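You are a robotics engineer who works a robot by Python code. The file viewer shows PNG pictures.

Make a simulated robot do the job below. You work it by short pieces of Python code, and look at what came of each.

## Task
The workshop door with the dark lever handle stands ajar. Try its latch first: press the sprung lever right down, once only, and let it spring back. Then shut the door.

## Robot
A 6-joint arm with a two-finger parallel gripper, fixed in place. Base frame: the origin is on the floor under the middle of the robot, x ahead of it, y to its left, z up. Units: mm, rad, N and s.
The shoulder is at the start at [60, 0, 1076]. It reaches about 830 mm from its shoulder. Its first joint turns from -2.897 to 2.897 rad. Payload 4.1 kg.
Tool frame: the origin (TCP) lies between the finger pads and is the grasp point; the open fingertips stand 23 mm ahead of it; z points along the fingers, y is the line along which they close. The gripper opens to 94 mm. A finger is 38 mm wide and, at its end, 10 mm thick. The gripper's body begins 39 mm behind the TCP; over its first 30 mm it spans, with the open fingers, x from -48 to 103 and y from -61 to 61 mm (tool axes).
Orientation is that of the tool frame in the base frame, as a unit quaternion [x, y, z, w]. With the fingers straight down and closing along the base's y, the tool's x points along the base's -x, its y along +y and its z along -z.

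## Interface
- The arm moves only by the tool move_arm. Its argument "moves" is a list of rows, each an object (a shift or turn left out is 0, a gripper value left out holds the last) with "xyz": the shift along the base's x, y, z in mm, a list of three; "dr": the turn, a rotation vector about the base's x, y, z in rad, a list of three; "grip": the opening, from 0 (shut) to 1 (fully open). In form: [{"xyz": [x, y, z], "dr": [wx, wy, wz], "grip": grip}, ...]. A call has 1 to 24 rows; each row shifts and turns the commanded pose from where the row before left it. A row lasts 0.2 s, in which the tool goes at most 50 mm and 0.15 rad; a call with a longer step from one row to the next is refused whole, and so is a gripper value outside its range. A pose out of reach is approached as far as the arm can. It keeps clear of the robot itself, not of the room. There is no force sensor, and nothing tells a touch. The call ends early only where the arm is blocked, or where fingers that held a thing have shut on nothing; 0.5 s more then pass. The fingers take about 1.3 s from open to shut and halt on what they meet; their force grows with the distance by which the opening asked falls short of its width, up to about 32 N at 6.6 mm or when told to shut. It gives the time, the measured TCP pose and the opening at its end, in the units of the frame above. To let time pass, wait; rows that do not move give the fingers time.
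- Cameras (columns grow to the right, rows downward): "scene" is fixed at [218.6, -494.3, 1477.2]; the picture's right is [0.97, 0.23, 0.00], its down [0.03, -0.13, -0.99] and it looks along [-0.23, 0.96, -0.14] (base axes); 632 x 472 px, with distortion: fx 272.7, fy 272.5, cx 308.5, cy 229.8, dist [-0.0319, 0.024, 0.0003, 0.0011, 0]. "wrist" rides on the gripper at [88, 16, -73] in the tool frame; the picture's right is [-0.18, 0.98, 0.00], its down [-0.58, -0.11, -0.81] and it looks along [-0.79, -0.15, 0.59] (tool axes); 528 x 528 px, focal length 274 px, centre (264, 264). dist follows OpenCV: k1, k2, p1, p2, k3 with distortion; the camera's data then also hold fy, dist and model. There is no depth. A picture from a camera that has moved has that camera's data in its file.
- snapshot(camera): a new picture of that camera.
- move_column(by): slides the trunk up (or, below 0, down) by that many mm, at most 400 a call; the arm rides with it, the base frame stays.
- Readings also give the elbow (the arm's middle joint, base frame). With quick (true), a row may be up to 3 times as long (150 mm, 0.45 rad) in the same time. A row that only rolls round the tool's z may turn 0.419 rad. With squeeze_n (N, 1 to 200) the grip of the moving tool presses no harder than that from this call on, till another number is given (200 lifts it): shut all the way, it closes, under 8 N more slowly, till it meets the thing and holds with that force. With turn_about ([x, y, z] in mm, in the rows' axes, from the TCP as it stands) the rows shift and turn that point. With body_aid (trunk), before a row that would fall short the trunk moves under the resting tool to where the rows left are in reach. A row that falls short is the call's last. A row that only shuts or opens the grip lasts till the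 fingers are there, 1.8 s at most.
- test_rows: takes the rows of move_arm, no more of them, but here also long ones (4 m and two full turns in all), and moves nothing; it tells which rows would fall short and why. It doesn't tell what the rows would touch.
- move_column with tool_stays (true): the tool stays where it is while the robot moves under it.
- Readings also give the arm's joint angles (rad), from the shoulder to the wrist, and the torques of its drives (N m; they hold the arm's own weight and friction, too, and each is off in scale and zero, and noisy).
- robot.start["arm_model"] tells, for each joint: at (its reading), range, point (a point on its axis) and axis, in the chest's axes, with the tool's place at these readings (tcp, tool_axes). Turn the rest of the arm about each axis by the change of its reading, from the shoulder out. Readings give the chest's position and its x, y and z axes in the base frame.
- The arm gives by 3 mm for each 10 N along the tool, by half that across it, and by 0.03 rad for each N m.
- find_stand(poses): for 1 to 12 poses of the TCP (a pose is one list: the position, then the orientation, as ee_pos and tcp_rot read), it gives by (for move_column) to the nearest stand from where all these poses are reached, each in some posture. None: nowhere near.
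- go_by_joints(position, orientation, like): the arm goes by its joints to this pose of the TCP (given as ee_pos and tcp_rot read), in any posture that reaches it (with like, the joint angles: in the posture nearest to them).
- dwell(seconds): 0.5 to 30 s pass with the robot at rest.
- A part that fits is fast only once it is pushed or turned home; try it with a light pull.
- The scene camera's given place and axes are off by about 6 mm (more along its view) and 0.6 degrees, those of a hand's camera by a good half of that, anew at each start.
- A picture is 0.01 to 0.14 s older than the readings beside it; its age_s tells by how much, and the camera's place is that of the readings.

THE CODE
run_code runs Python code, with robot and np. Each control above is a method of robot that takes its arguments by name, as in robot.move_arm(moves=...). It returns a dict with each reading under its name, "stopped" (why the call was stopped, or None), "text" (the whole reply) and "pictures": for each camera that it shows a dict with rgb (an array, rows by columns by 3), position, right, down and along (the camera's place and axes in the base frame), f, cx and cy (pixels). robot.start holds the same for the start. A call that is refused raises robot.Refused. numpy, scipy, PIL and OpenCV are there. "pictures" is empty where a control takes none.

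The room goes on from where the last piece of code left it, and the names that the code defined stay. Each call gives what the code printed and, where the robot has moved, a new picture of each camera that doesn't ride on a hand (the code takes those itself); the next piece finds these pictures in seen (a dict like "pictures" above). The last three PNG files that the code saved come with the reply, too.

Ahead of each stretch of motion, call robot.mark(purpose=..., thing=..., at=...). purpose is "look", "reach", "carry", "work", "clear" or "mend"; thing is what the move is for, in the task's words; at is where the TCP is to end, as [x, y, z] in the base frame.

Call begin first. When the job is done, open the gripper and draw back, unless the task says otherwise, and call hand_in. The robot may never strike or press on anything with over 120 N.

Request:
begin()

```text
The code runs in /workdir/runs/start0.
time: 0.0
ee_pos: [134.2, 408.1, 1178.4]
tcp_rot: [0.0, 1.0, 0.0, 0.001]
grip_width: 94.0
joint angles: [-1.391, 0.133, 0.0, 1.623, 0.0, 1.386, 1.391]
joint torques: [0.65, -10.23, 0.25, -7.1, -0.03, -0.06, 0.09]
elbow: [74.7, 76.5, 1381.7]
trunk travel left (down, up): [-506.0, 84.0]
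chest position: [0.5, 1.4, 1075.8]
chest axes: [[1.0, 0.0004, 0.0], [-0.0004, 1.0, -0.0001], [0.0, 0.0001, 1.0]]
at 0 s; pictures: scene
```

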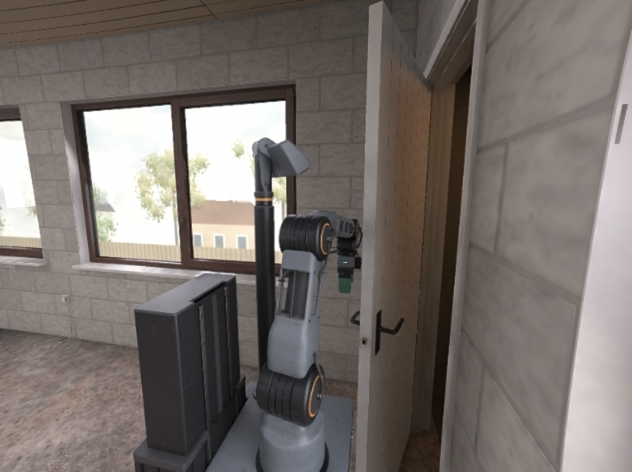

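```python
from PIL import Image
import json
print({k:v for k,v in robot.start.items() if k not in('pictures',)})
s=robot.snapshot(camera='scene'); w=robot.snapshot(camera='wrist')
print(s['text']); print(w['text'])
S=s['pictures']['scene'];W=w['pictures']['wrist']
print({k:v for k,v in S.items() if k!='rgb'});print({k:v for k,v in W.items() if k!='rgb'})
Image.fromarray(S['rgb']).resize((1264,944),Image.LANCZOS).save('s.png')
Image.fromarray(S['rgb']).crop((320,270,440,390)).resize((960,960),Image.BICUBIC).save('sc.png')
Image.fromarray(W['rgb']).resize((1056,1056),Image.LANCZOS).save('w.png')
```

```text
{'stopped': None, 'text': 'time: 0.0\nee_pos: [134.2, 408.1, 1178.4]\ntcp_rot: [0.0, 1.0, 0.0, 0.001]\ngrip_width: 94.0\njoint angles: [-1.391, 0.133, 0.0, 1.623, 0.0, 1.386, 1.391]\njoint torques: [0.65, -10.23, 0.25, -7.1, -0.03, -0.06, 0.09]\nelbow: [74.7, 76.5, 1381.7]\ntrunk travel left (down, up): [-506.0, 84.0]\nchest position: [0.5, 1.4, 1075.8]\nchest axes: [[1.0, 0.0004, 0.0], [-0.0004, 1.0, -0.0001], [0.0, 0.0001, 1.0]]', 'time': 0.0, 'ee_pos': [134.2, 408.1, 1178.4], 'tcp_rot': [0.0, 1.0, 0.0, 0.001], 'grip_width': 94.0, 'joint angles': [-1.391, 0.133, 0.0, 1.623, 0.0, 1.386, 1.391], 'joint torques': [0.65, -10.23, 0.25, -7.1, -0.03, -0.06, 0.09], 'elbow': [74.7, 76.5, 1381.7], 'trunk travel left (down, up)': [-506.0, 84.0], 'chest position': [0.5, 1.4, 1075.8], 'chest axes': [[1.0, 0.0004, 0.0], [-0.0004, 1.0, -0.0001], [0.0, 0.0001, 1.0]], 'arm_model': {'at': [-1.39173, 0.13317, 0.0, 1.62298, 0.0, 1.38544, 1.39138], 'range': [[-2.86234, 2.86234], [-1.46608, 2.05949], [0.0, 0.0], [0.03491, 2.56563], [-2.86234, 2.86234], [-2.00713, 2.00713], [-3.00197, 3.00197]], 'point': [[60.0, -0.1, -160.8], [60.0, -0.2, 0.1], [62.3, 12.1, 92.9], [73.8, 75.9, 304.7], [93.9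, 186.7, 320.4], [134.0, 408.3, 278.2], [134.0, 408.3, 208.2]], 'axis': [[0.0, 0.0001, -1.0], [-0.984, 0.1781, 0.0001], [0.0, 0.0, 0.0], [-0.984, 0.1781, 0.0001], [0.175, 0.9672, -0.1843], [-0.984, 0.1781, 0.0], [0.0, 0.0001, -1.0]], 'slides': [False, False, False, False, False, False, False], 'tcp': [134.0, 408.3, 101.2], 'tool_axes': [[-1.0, -0.0004, 0.0], [-0.0004, 1.0, 0.0001], [0.0, 0.0001, -1.0]]}}
taken
taken
{'position': array([ 218.6, -494.3, 1477.2]), 'right': array([0.973 , 0.2308, 0.    ]), 'down': array([ 0.0317, -0.1335, -0.9905]), 'along': array([-0.2286,  0.9638, -0.1372]), 'f': 272.7, 'cx': 308.5, 'cy': 229.8, 'fy': 272.5, 'dist': array([-0.0319,  0.024 ,  0.0003,  0.0011,  0.    ]), 'model': 'radial', 'age_s': 0.115}
{'position': array([  47.2,  424.4, 1248.8]), 'right': array([ 1.838e-01,  9.830e-01, -9.000e-04]), 'down': array([ 0.581 , -0.108 ,  0.8068]), 'along': array([ 0.7929, -0.1488, -0.5909]), 'f': 274.3, 'cx': 264.0, 'cy': 264.0, 'age_s': 0.104}
at 0 s; pictures: s.png, sc.png, w.png
```

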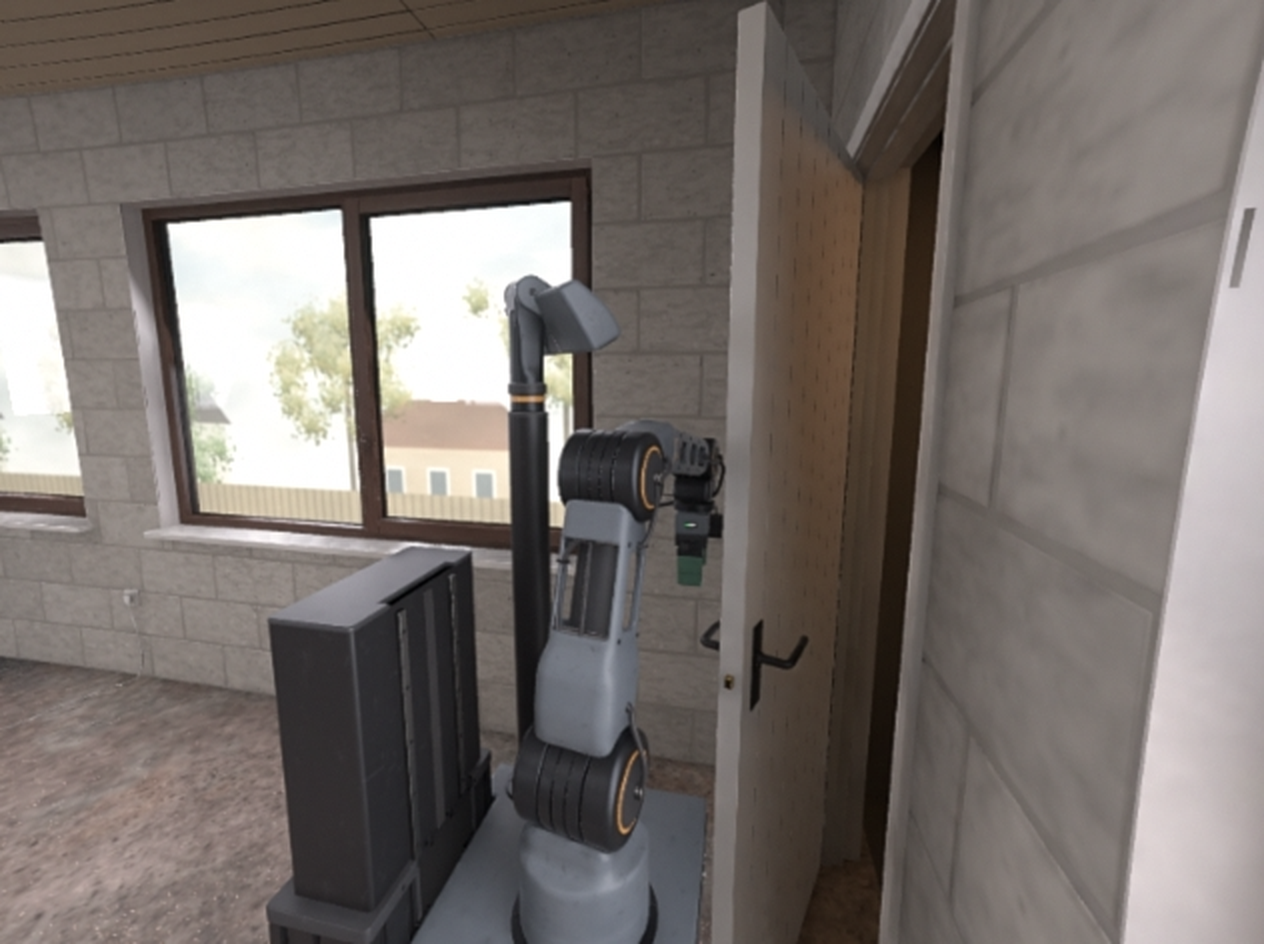

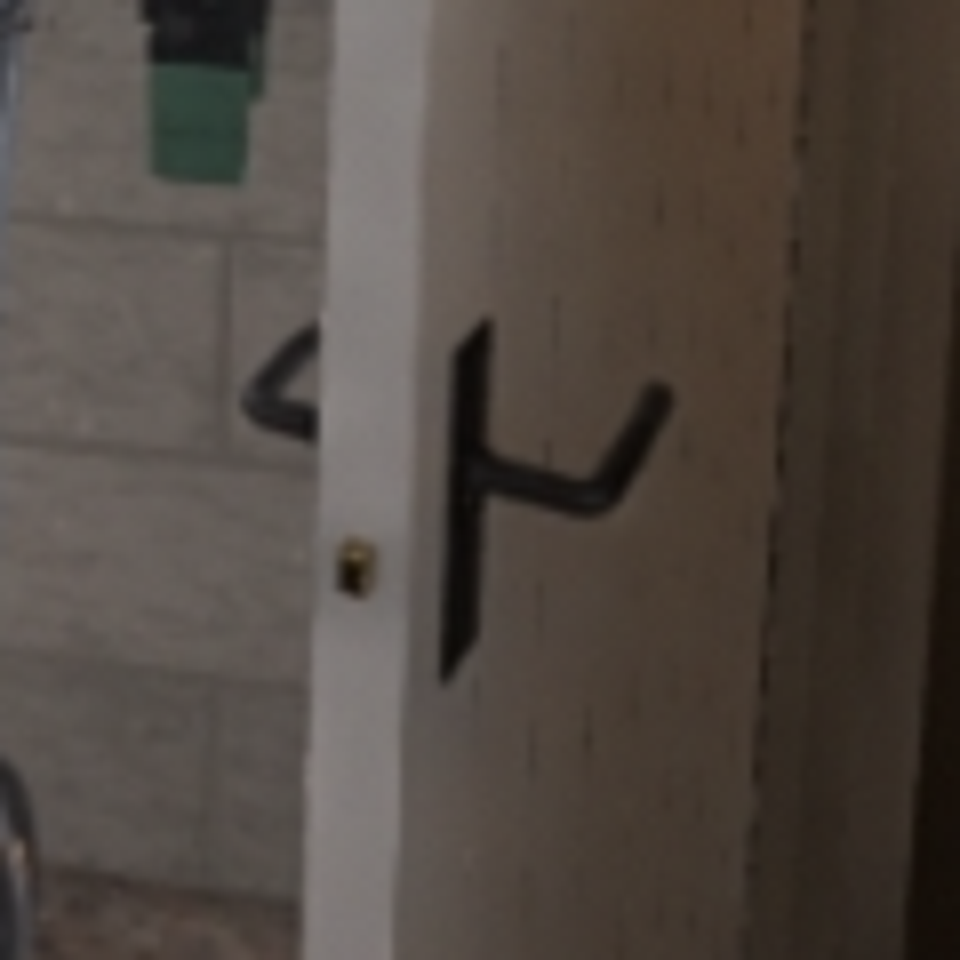

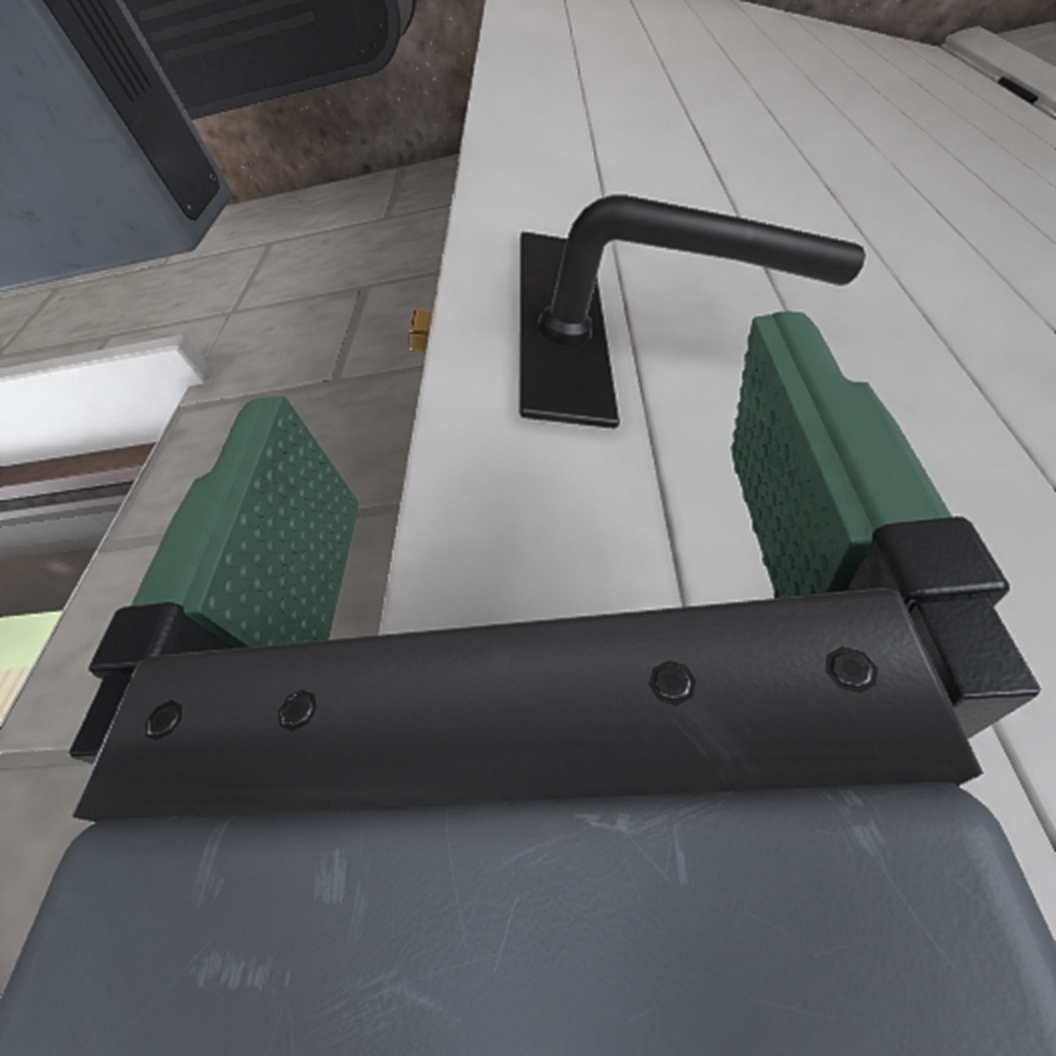

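```python
import cv2
def ray(C,u,v):
    if 'dist' in C:
        K=np.array([[C['f'],0,C['cx']],[0,C['fy'],C['cy']],[0,0,1]])
        x,y=cv2.undistortPoints(np.array([[[u,v]]],float),K,np.array(C['dist']))[0,0]
    else: x,y=(u-C['cx'])/C['f'],(v-C['cy'])/C['f']
    d=C['along']+x*C['right']+y*C['down']; return np.array(C['position'],float),d/np.linalg.norm(d)
def proj(C,P):
    d=np.array(P,float)-C['position']; x,y=d@C['right']/(d@C['along']),d@C['down']/(d@C['along'])
    if 'dist' in C:
        k1,k2,p1,p2,k3=C['dist'];r2=x*x+y*y;k=1+k1*r2+k2*r2*r2
        x,y=x*k+2*p1*x*y+p2*(r2+2*x*x),y*k+p1*(r2+2*y*y)+2*p2*x*y
        return np.array([C['f']*x+C['cx'],C['fy']*y+C['cy']])
    return np.array([C['f']*x+C['cx'],C['f']*y+C['cy']])
def tri(*rs):
    A=np.zeros((3,3));b=np.zeros(3)
    for o,d in rs:
        M=np.eye(3)-np.outer(d,d);A+=M;b+=M@o
    P=np.linalg.solve(A,b)
    return P.round(1),[round(float(np.linalg.norm(np.cross(P-o,d))),1) for o,d in rs]
def hitz(C,u,v,z):
    o,d=ray(C,u,v);return (o+d*(z-o[2])/d[2]).round(1)
S0,W0=S,W
print('latch',tri(ray(S,364,340.5),ray(W,210,165)))
print('elbow',tri(ray(S,351.5,320.2),ray(W,301,108)))
def crop(C,box,sc,name,gain=1):
    im=Image.fromarray(np.clip(255*(C['rgb']/255.)**(1/gain),0,255).astype('uint8')).crop(box)
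    im.resize((im.width*sc,im.height*sc),Image.BICUBIC).save(name)
crop(S,(340,330,500,472),7,'a.png',1.8)
crop(S,(340,0,500,140),7,'b.png',1.8)
crop(W,(328,0,528,150),5,'c.png',1.3)
```

```text
latch (array([ 201.9,  340.2, 1003.4]), [2.2, 2.2])
elbow (array([ 154.4,  434.7, 1022.4]), [2.0, 2.0])
at 0 s; pictures: a.png, b.png, c.png
```

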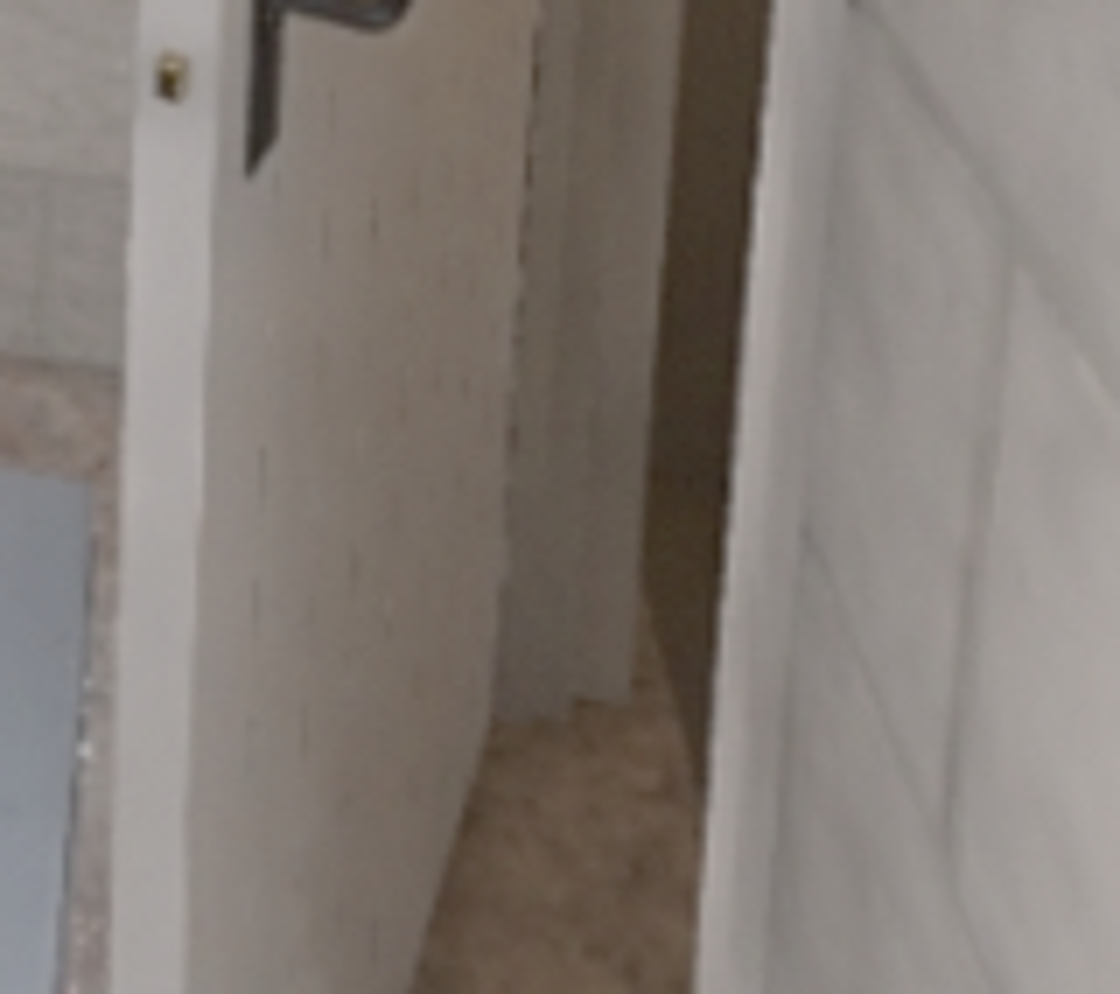

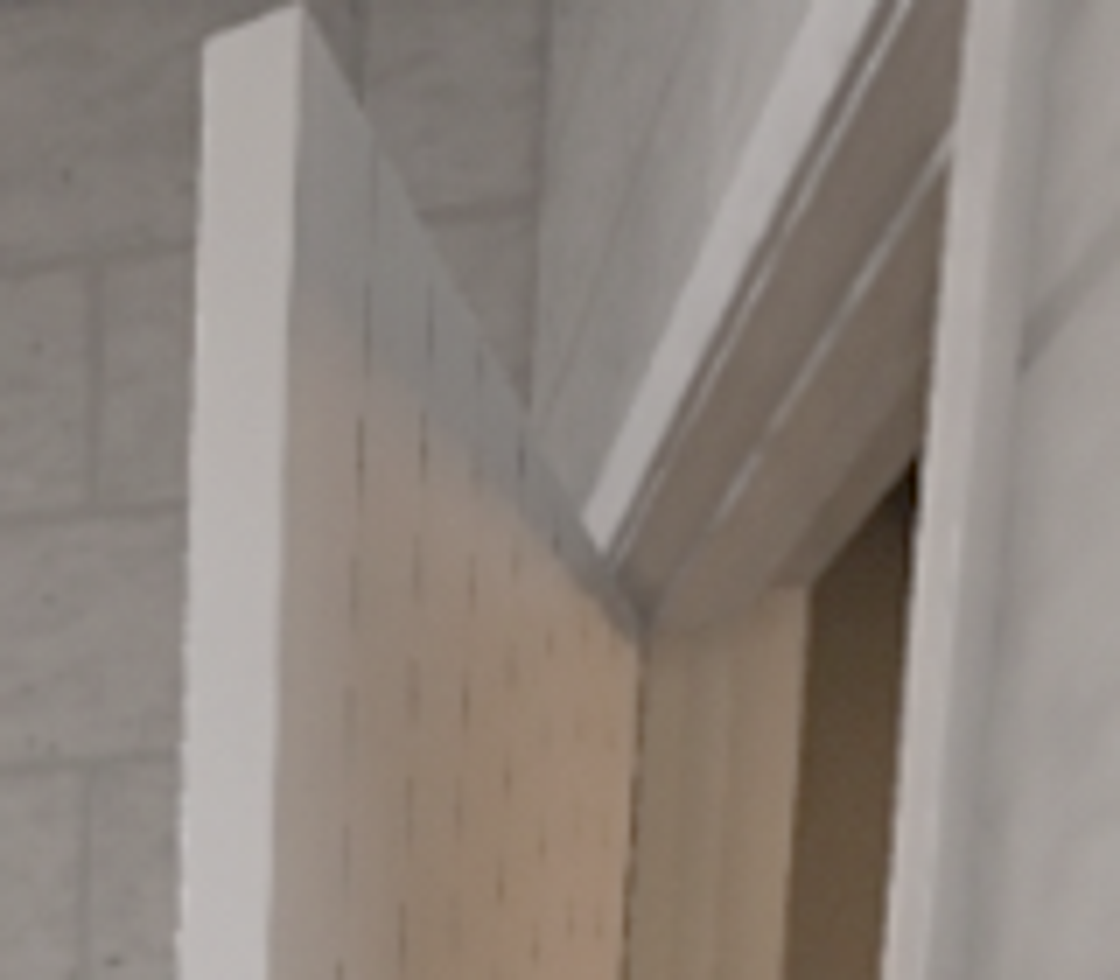

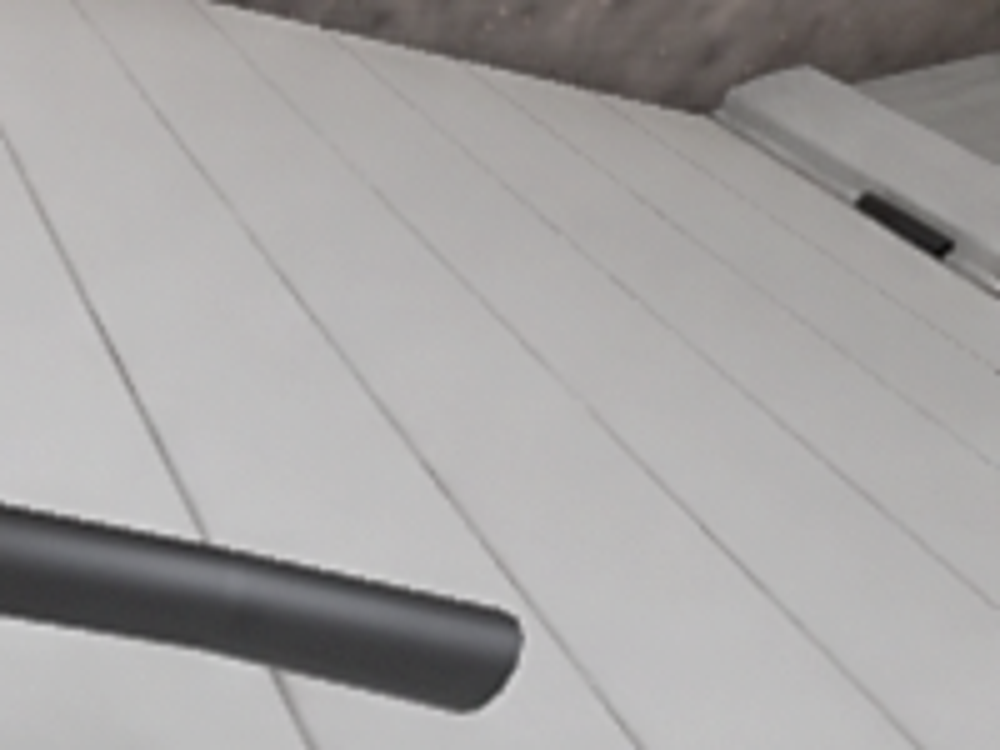

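```python
print('door bottom',hitz(W,328+212/5,0.3,8),hitz(W,328+710/5,113/5,8))
print('casing',hitz(W,328+730/5,92/5,0),hitz(W,328+805/5,66/5,0),'wall',hitz(W,328+850/5,85/5,0),hitz(W,527,53/5,0))
print('wall near',hitz(W,235/2,203/2,0),hitz(W,455/2,154/2,0))
print('scene hinge bottom',hitz(S,340+493/7,330+722/7,8),hitz(S,340+413/7,330+990/7,8))
for z in (1015,1022,1030):
    print(z,'elbow',hitz(W,301,108,z),'tip',hitz(W,427,132,z),'root',hitz(W,283,163,z))
    print('   far', hitz(S,320+478/8,270+468/8,z),hitz(S,320+605/8,270+503/8,z),hitz(S,320+660/8,270+395/8,z),'near',hitz(S,351.5,320.2,z))
crop(W,(190,80,450,230),5,'a.png',1.6)
```

```text
door bottom [324.7 729.7   8. ] [ 447.2 1076.9    8. ]
casing [ 440.1 1090.1    0. ] [ 434.7 1134.9    0. ] wall [ 451.3 1170.     0. ] [ 451.  1258.9    0. ]
wall near [ 456.9 -288.4    0. ] [454.8 198.9   0. ]
scene hinge bottom [ 487.5 1086.6    8. ] [397.1 830.2   8. ]
1015 elbow [ 155.7  434.5 1015. ] tip [ 195.8  540.7 1015. ] root [ 203.   413.6 1015. ]
   far [ 254.   412.1 1015. ] [ 304.7  393.6 1015. ] [ 336.8  500.6 1015. ] near [ 155.  452. 1015.]
1022 elbow [ 152.5  434.2 1022. ] tip [ 191.3  537.2 1022. ] root [ 198.3  413.9 1022. ]
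   far [ 253.5  398.4 1022. ] [ 303.4  380.1 1022. ] [ 335.   485.5 1022. ] near [ 155.9  437.7 1022. ]
1030 elbow [ 148.8  433.8 1030. ] tip [ 186.2  533.2 1030. ] root [ 193.   414.3 1030. ]
   far [ 252.9  382.7 1030. ] [ 301.9  364.8 1030. ] [ 332.9  468.3 1030. ] near [ 157.   421.3 1030. ]
at 0 s; pictures: a.png
```

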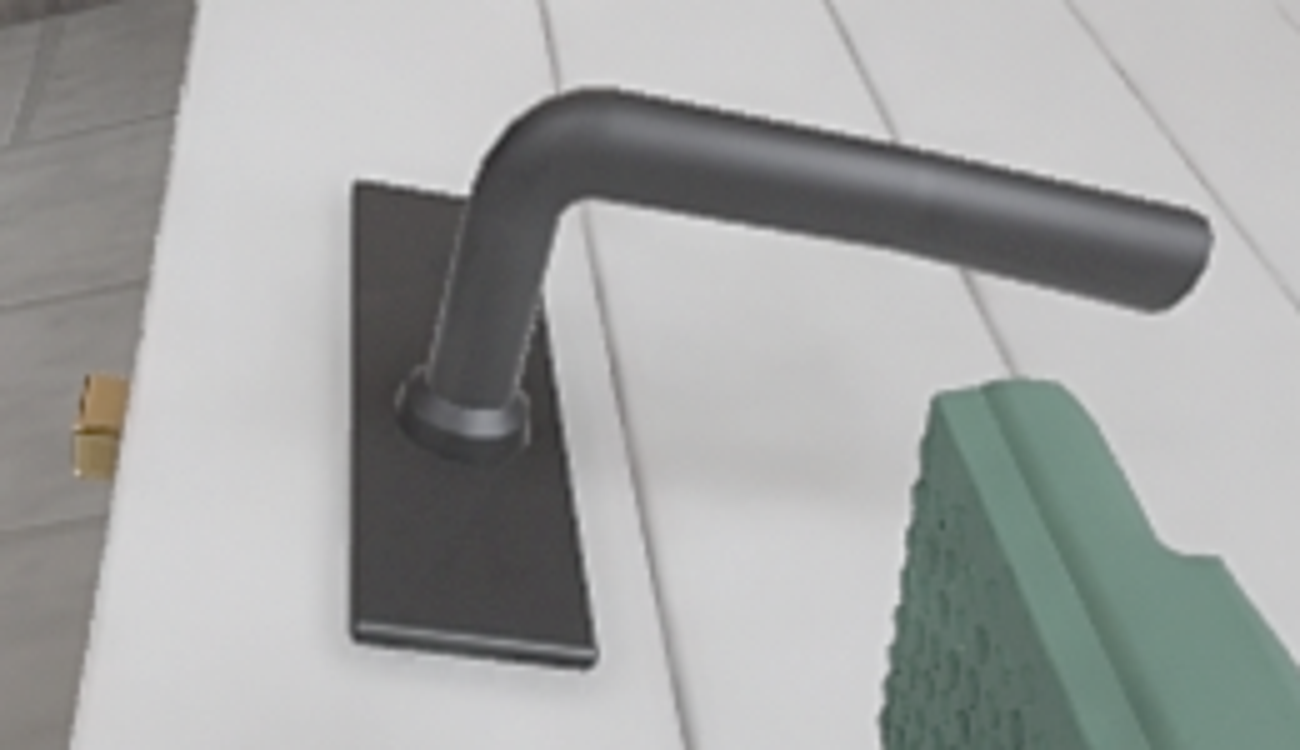

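```python
from scipy.spatial.transform import Rotation as Rot, Slerp
Z=np.array([0,0,1.])
def nt(a): return np.array([np.cos(a),-np.sin(a),0]),np.array([np.sin(a),np.cos(a),0])
def ori(a,th):
    n,t=nt(a); return Rot.from_matrix(np.c_[-np.cos(th)*n-np.sin(th)*Z,t,np.sin(th)*n-np.cos(th)*Z])
cmdP=np.array(robot.start['ee_pos']);cmdR=Rot.from_quat(robot.start['tcp_rot'])
def rows_for(poses,grip=None):
    P,R=cmdP,cmdR;rows=[]
    for p,r in poses:
        row={'xyz':[float(v) for v in p-P],'dr':[float(v) for v in (r*R.inv()).as_rotvec()]}
        if grip is not None: row['grip']=grip
        rows.append(row);P,R=p,r
    return rows
log=[]
def go(poses,grip=None,**kw):
    global cmdP,cmdR
    r=robot.move_arm(moves=rows_for(poses,grip),**kw)
    cmdP,cmdR=poses[-1]
    print(r['text']);print('stopped',r['stopped'],'cmd',cmdP.round(1),'err',(np.array(r['ee_pos'])-cmdP).round(1),(Rot.from_quat(r['tcp_rot'])*cmdR.inv()).as_rotvec().round(3))
    log.append((cmdP.copy(),cmdR,r));return r
def ease(N): 
    s=np.arange(1,N+1)/N; return s*s*(3-2*s)
def line(P,R,N):
    sl=Slerp([0,1],Rot.concatenate([cmdR,R]));return [(cmdP+(P-cmdP)*s,sl(s)) for s in ease(N)]
a0=np.radians(19.6);n,t=nt(a0);th=np.radians(20)
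R1=ori(a0,th);zt=R1.as_matrix()[:,2]
bar=np.array([191.3,537.2,1022])-19*t
pre=bar-32*zt+28*Z
poses=line(pre,R1,8)
print(pre,robot.test_rows(moves=rows_for(poses+[(pre-100*Z-25*t,R1),(pre+30*Z,ori(a0,np.radians(55))),(np.array([430,470,1110.]),ori(0,np.radians(55)))],0))['text'])
robot.mark(purpose='reach',thing='dark lever handle',at=[float(v) for v in bar-32*zt])
r=go(poses,grip=0)
W1=robot.snapshot(camera='wrist')['pictures']['wrist'];S1=robot.snapshot(camera='scene')['pictures']['scene']
crop(W1,(0,0,528,528),2,'w.png',1.3);crop(S1,(320,270,440,390),8,'sc.png',1.5)
```

```text
[ 174.61593617  522.9723066  1080.07016387] every row is in reach
time: 2.0
ee_pos: [174.1, 523.9, 1078.1]
tcp_rot: [0.167, 0.971, -0.03, 0.169]
grip_width: 0.0
joint angles: [-1.464, 0.632, 0.0, 1.23, -0.34, 1.377, 1.888]
joint torques: [0.67, -16.41, 0.34, -7.33, -0.45, -0.07, 0.09]
elbow: [83.3, 209.0, 1307.6]
joints allow a turn about the tool's z of: [1.047, -4.887]
trunk travel left (down, up): [-506.0, 84.0]
chest position: [0.4, 1.3, 1075.9]
chest axes: [[1.0, 0.0, 0.0001], [0.0, 1.0, -0.0001], [-0.0001, 0.0001, 1.0]]
stopped None cmd [ 174.6  523.  1080.1] err [-0.5  0.9 -2. ] [-0.     0.004  0.001]
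at 2 s; pictures: scene, w.png, sc.png
```

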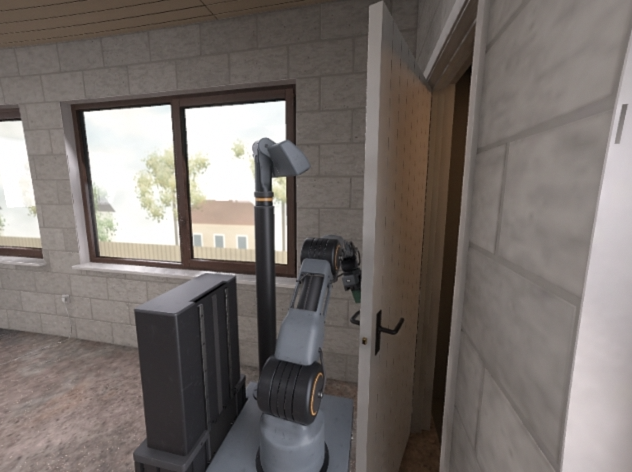

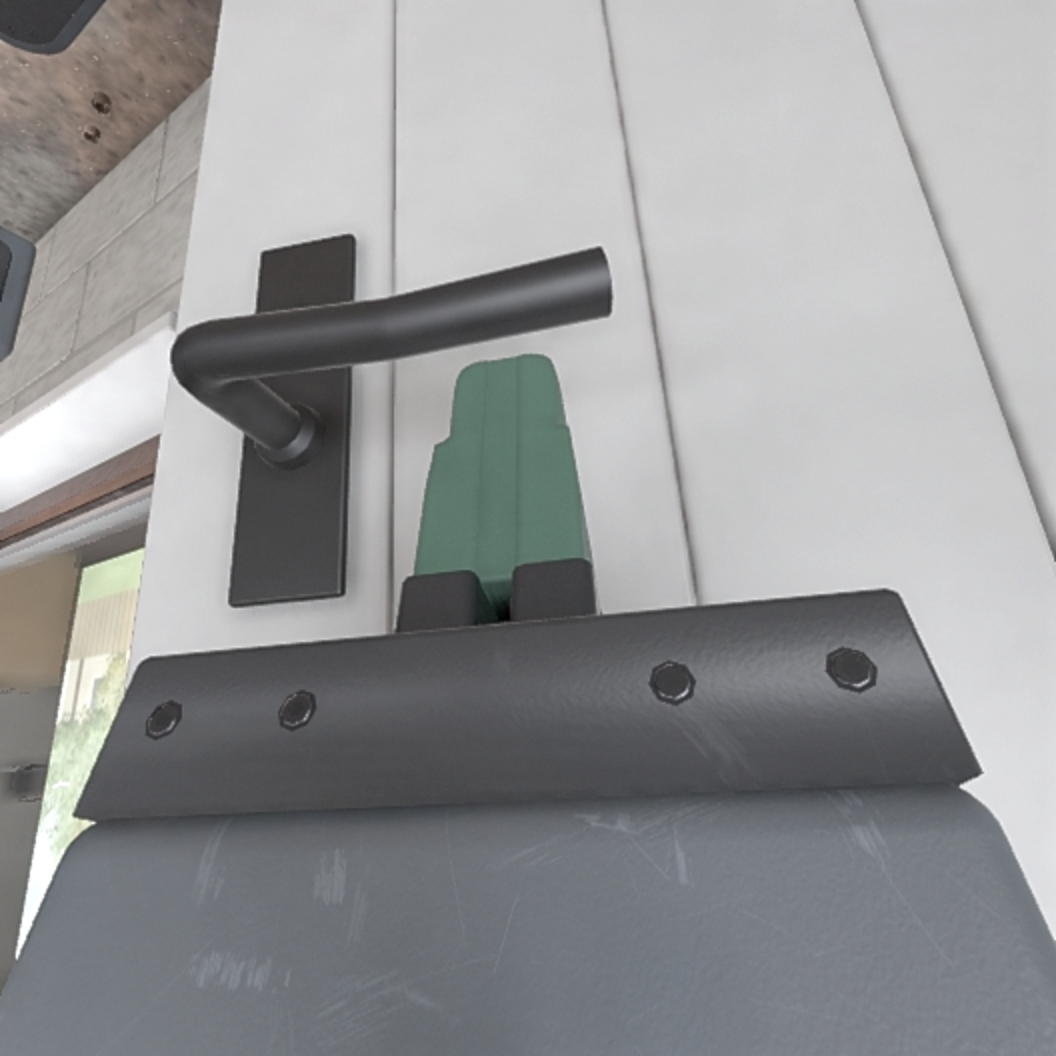

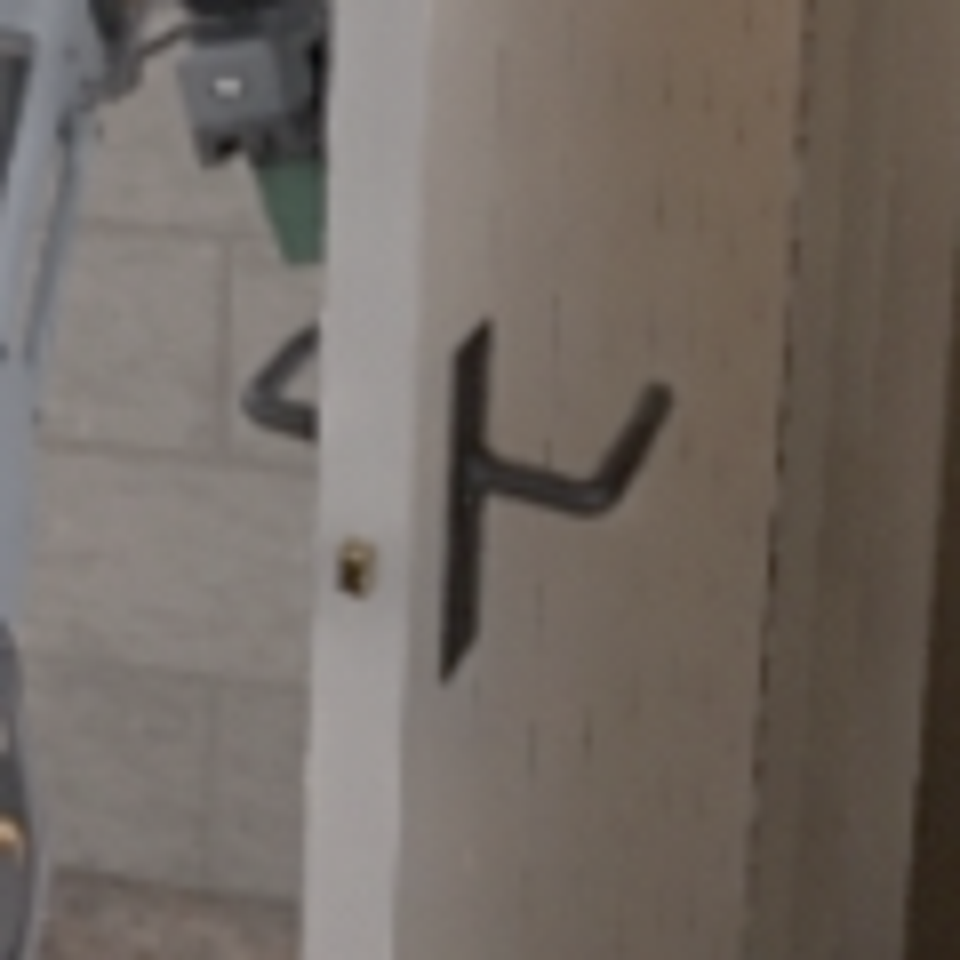

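```python
def w0(x,y): return ray(W0,190+x/5-.5,80+y/5-.5)
def w1(x,y): return ray(W1,x/2-.5,y/2-.5)
pts={'pl_bot_edge':((354,181),(261,252)),'pl_top_edge':((352,637),(229,605)),'pl_top_hinge':((598,665),(345,594)),'tip':((1186,262),(607,282)),'root':((463,415),(289,436)),'kink':((915,200),(388,330))}
Q={}
for k,(a,b) in pts.items():
    P,e=tri(w0(*a),w1(*b));Q[k]=P;print(k,P,e,'n,t',round(P@n,1),round(P@t,1))
Rm=Rot.from_quat(r['tcp_rot']).as_matrix();p=np.array(r['ee_pos'])
for q in ([19,0,23],[15,0,23],[0,0,23],[19,10,23],[19,-10,23]): print(q,proj(W1,p+Rm@q)*2,(proj(S1,p+Rm@q)-[320,270])*8)
for k in Q: print(k,(proj(S1,Q[k])-[320,270])*8)
```

```text
pl_bot_edge [194.9 392.1 929.4] [0.4, 0.4] n,t 52.1 434.8
pl_top_edge [ 195.1  393.1 1080.8] [0.2, 0.2] n,t 51.9 435.8
pl_top_hinge [ 210.2  432.2 1080.1] [0.6, 0.6] n,t 53.0 477.7
tip [ 195.6  540.4 1015.5] [0.3, 0.3] n,t 3.0 574.7
root [ 198.9  413.1 1020.3] [0.1, 0.1] n,t 48.8 455.9
kink [ 170.   489.6 1025.1] [0.4, 0.4] n,t -4.1 518.3
[19, 0, 23] [506.00534314 353.85600165] [285.93327349 265.67751273]
[15, 0, 23] [510.12424007 369.67631914] [293.25437471 264.71075779]
[0, 0, 23] [523.74488776 421.99201795] [320.9799246  261.04646303]
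[19, 10, 23] [554.34256234 346.0820765 ] [294.08965946 258.775595  ]
[19, -10, 23] [458.93373219 361.42638294] [277.64717358 272.6881232 ]
pl_bot_edge [329.78323154 660.54871399]
pl_top_edge [340.75851549 327.87416988]
pl_top_hinge [379.48015587 295.16599248]
tip [349.92079105 327.78525078]
root [347.40721052 441.24203788]
kink [291.14226876 348.53568263]
at 2 s; pictures: none, as the robot has not moved
```

```python
C0=cmdP.copy();C0[2]=1051.5;C0=C0+0.8*n
def arc(deg):
    f=np.radians(deg);return C0+(86*np.cos(f)+10*np.sin(f)-86)*t+(-86*np.sin(f)+10*np.cos(f)-10)*Z
robot.mark(purpose='work',thing='dark lever handle',at=[float(v) for v in arc(32)])
poses=[(C0+h*Z,R1) for h in (22,10,1)]+[(arc(d),R1) for d in (5,11,17,23,28,32)]
r2=go(poses)
def look(g=1.3):
    Wn=robot.snapshot(camera='wrist')['pictures']['wrist'];Sn=robot.snapshot(camera='scene')['pictures']['scene']
    crop(Wn,(0,0,528,528),2,'w.png',g);crop(Sn,(320,270,440,390),8,'sc.png',1.5);return Wn,Sn
W2,S2=look()
```

```text
time: 4.2
ee_pos: [172.5, 515.1, 1003.6]
tcp_rot: [0.167, 0.971, -0.028, 0.169]
grip_width: 0.0
joint angles: [-1.466, 0.679, 0.0, 1.381, -0.361, 1.189, 1.96]
joint torques: [-0.13, -15.07, 0.24, -5.09, 0.09, 0.27, 0.21]
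elbow: [84.4, 223.3, 1297.7]
joints allow a turn about the tool's z of: [1.047, -4.887]
trunk travel left (down, up): [-506.0, 84.0]
chest position: [0.6, 1.4, 1075.9]
chest axes: [[1.0, -0.0001, -0.0001], [0.0001, 1.0, -0.0002], [0.0001, 0.0002, 1.0]]
stopped None cmd [ 172.8  515.4 1004.4] err [-0.3 -0.3 -0.8] [0.004 0.004 0.002]
at 4 s; pictures: scene, w.png, sc.png
```

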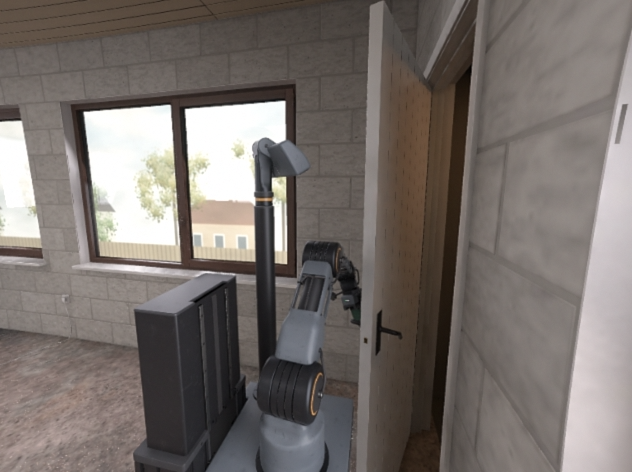

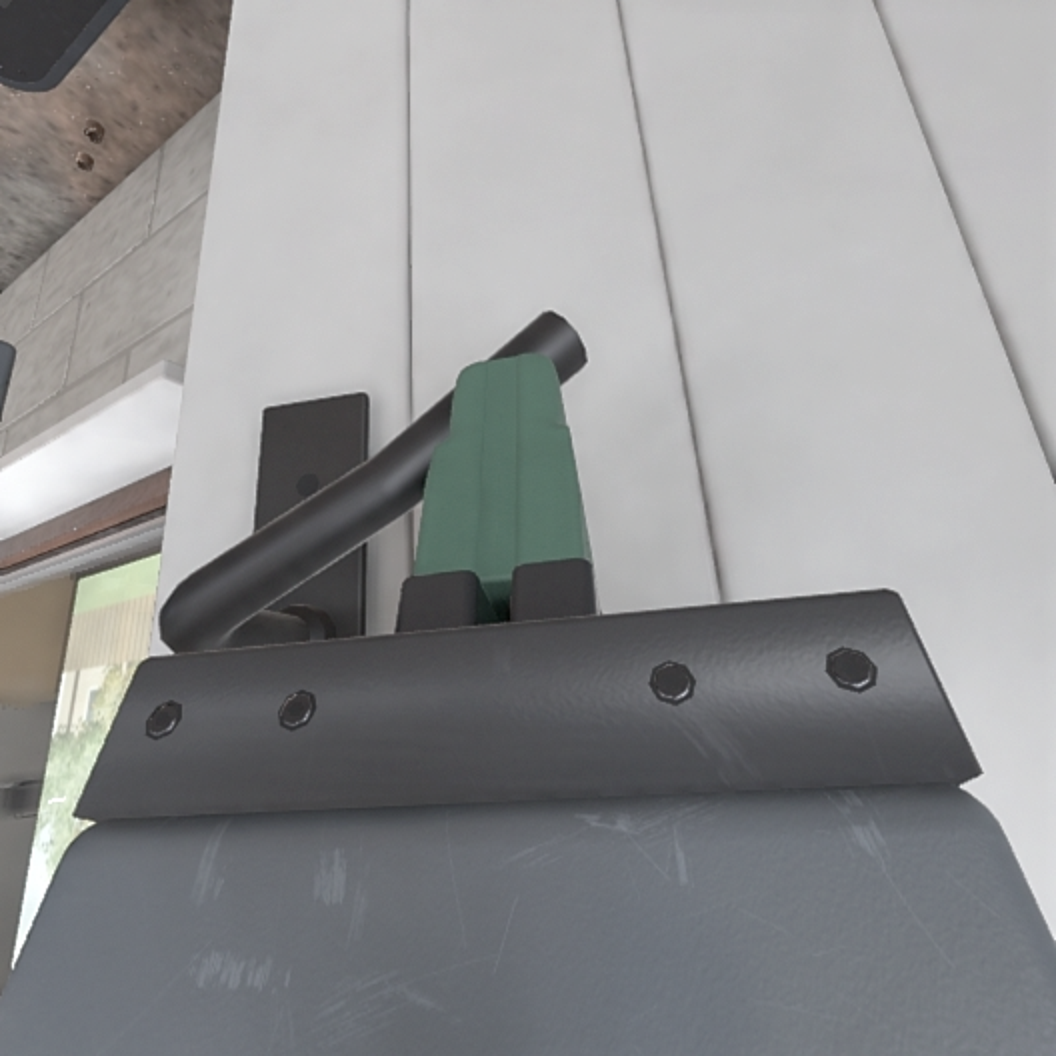

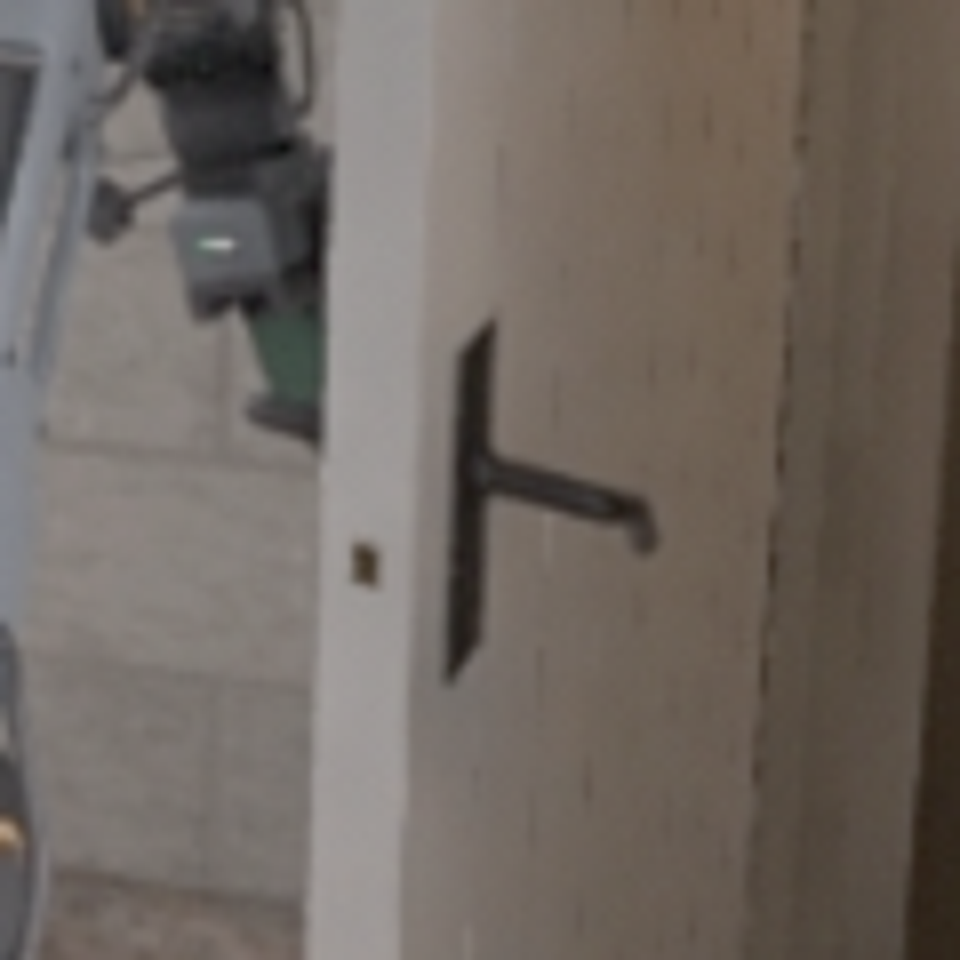

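```python
def lever_angle(C,x,y,nn=5):
    o,d=ray(C,x/2-.5,y/2-.5);P=o+d*(nn-o@n)/(d@n);dt,dz=P@t-456.3,P[2]-1020.3
    return round(np.degrees(np.arctan2(-dz,dt))-2.3,1),round(np.hypot(dt,dz),1)
print(lever_angle(W1,607,282,3),lever_angle(W2,572,336))
robot.mark(purpose='work',thing='dark lever handle',at=[float(v) for v in arc(43)])
r3=go([(arc(d),R1) for d in (36,40,43)])
W3,S3=look()
```

```text
(np.float64(-0.1), np.float64(118.6)) (np.float64(31.1), np.float64(119.4))
time: 5.1
ee_pos: [170.0, 507.5, 991.7]
tcp_rot: [0.167, 0.971, -0.027, 0.17]
grip_width: 0.0
joint angles: [-1.47, 0.67, 0.0, 1.433, -0.37, 1.145, 1.981]
joint torques: [-1.0, -12.52, 0.25, -2.51, 0.74, 0.84, 0.22]
elbow: [81.1, 222.7, 1297.4]
joints allow a turn about the tool's z of: [0.873, -4.887]
trunk travel left (down, up): [-506.0, 84.0]
chest position: [0.6, 1.5, 1075.9]
chest axes: [[1.0, -0.0001, -0.0001], [0.0001, 1.0, -0.0003], [0.0001, 0.0003, 1.0]]
stopped None cmd [169.9 507.4 990.2] err [0.1 0.1 1.5] [0.005 0.002 0.002]
at 5 s; pictures: scene, w.png, sc.png
```

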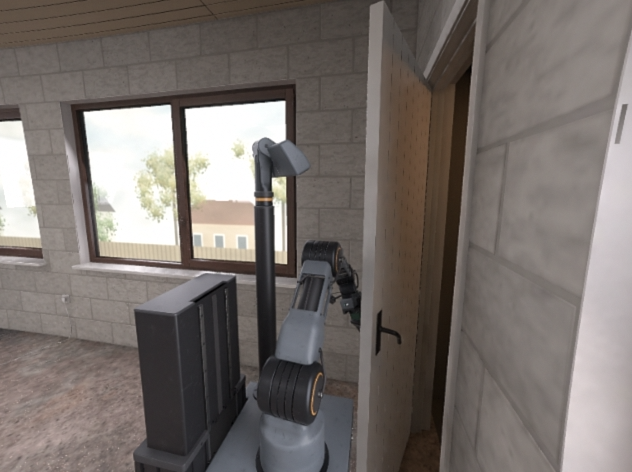

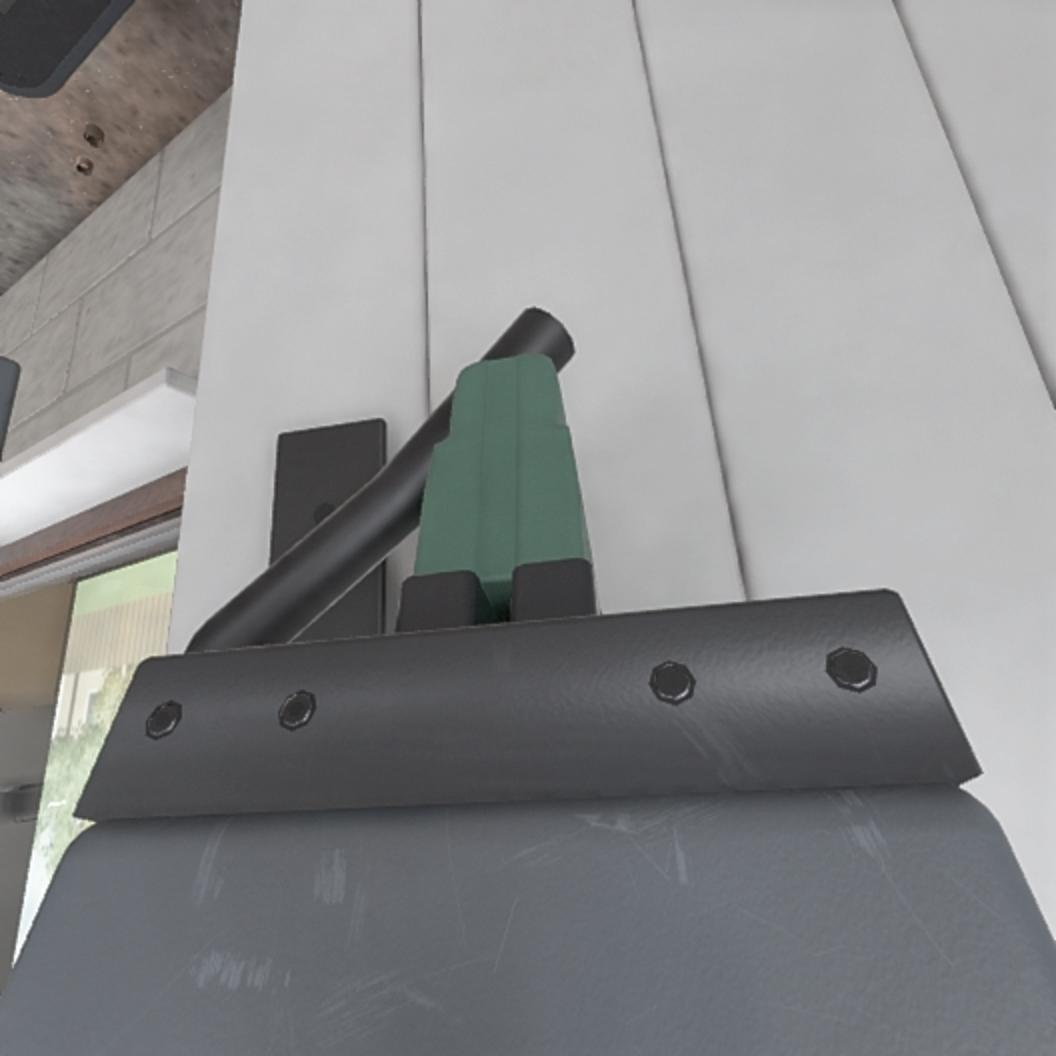

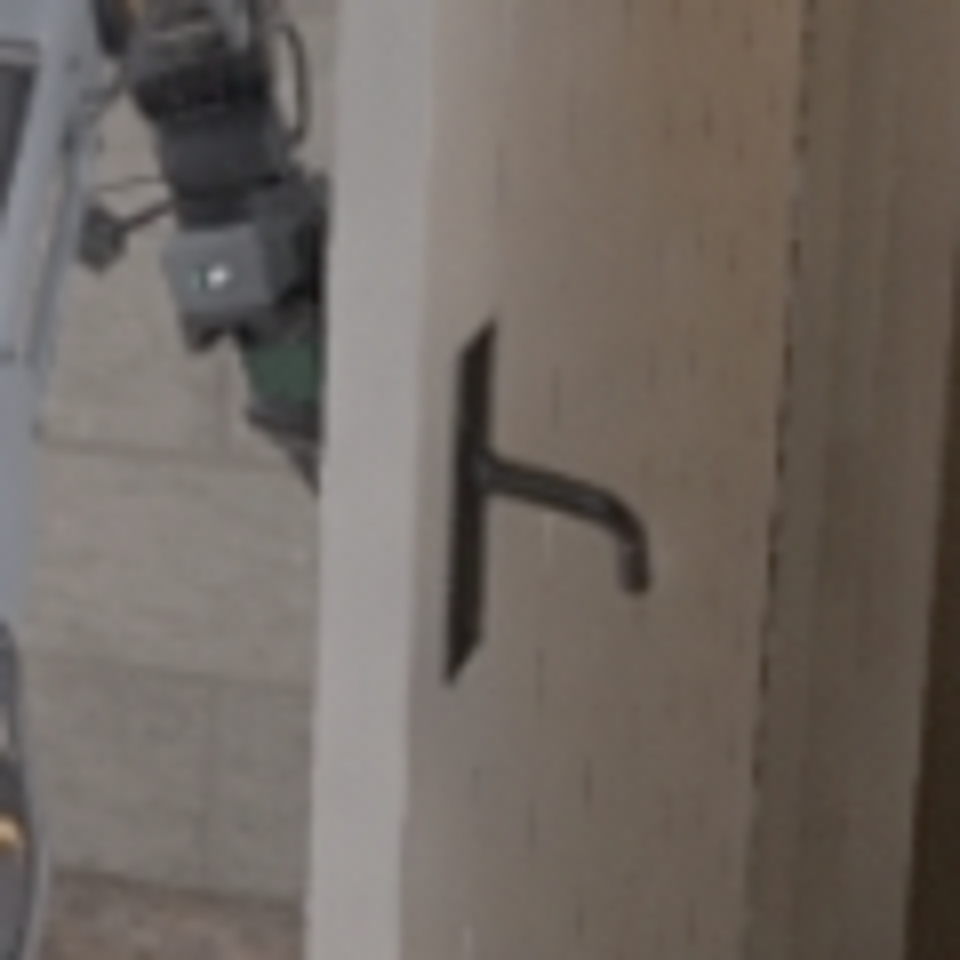

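```python
print(lever_angle(W3,556,330))
robot.mark(purpose='work',thing='dark lever handle',at=[float(v) for v in arc(46.5)])
r4=go([(arc(d),R1) for d in (45,46.5)])
W4,S4=look()
```

```text
(np.float64(39.2), np.float64(118.3))
time: 5.8
ee_pos: [170.0, 507.5, 990.3]
tcp_rot: [0.166, 0.971, -0.024, 0.171]
grip_width: 0.0
joint angles: [-1.471, 0.663, 0.0, 1.447, -0.377, 1.133, 1.99]
joint torques: [-1.16, -8.2, 0.12, 0.8, 1.52, 1.24, 0.25]
elbow: [80.7, 220.2, 1297.4]
joints allow a turn about the tool's z of: [0.873, -4.887]
trunk travel left (down, up): [-506.0, 84.0]
chest position: [0.7, 1.5, 1076.0]
chest axes: [[1.0, -0.0001, -0.0002], [0.0001, 1.0, -0.0002], [0.0002, 0.0002, 1.0]]
stopped None cmd [168.8 504.3 986. ] err [1.2 3.2 4.3] [ 0.01  -0.001  0.005]
at 6 s; pictures: scene, w.png, sc.png
```

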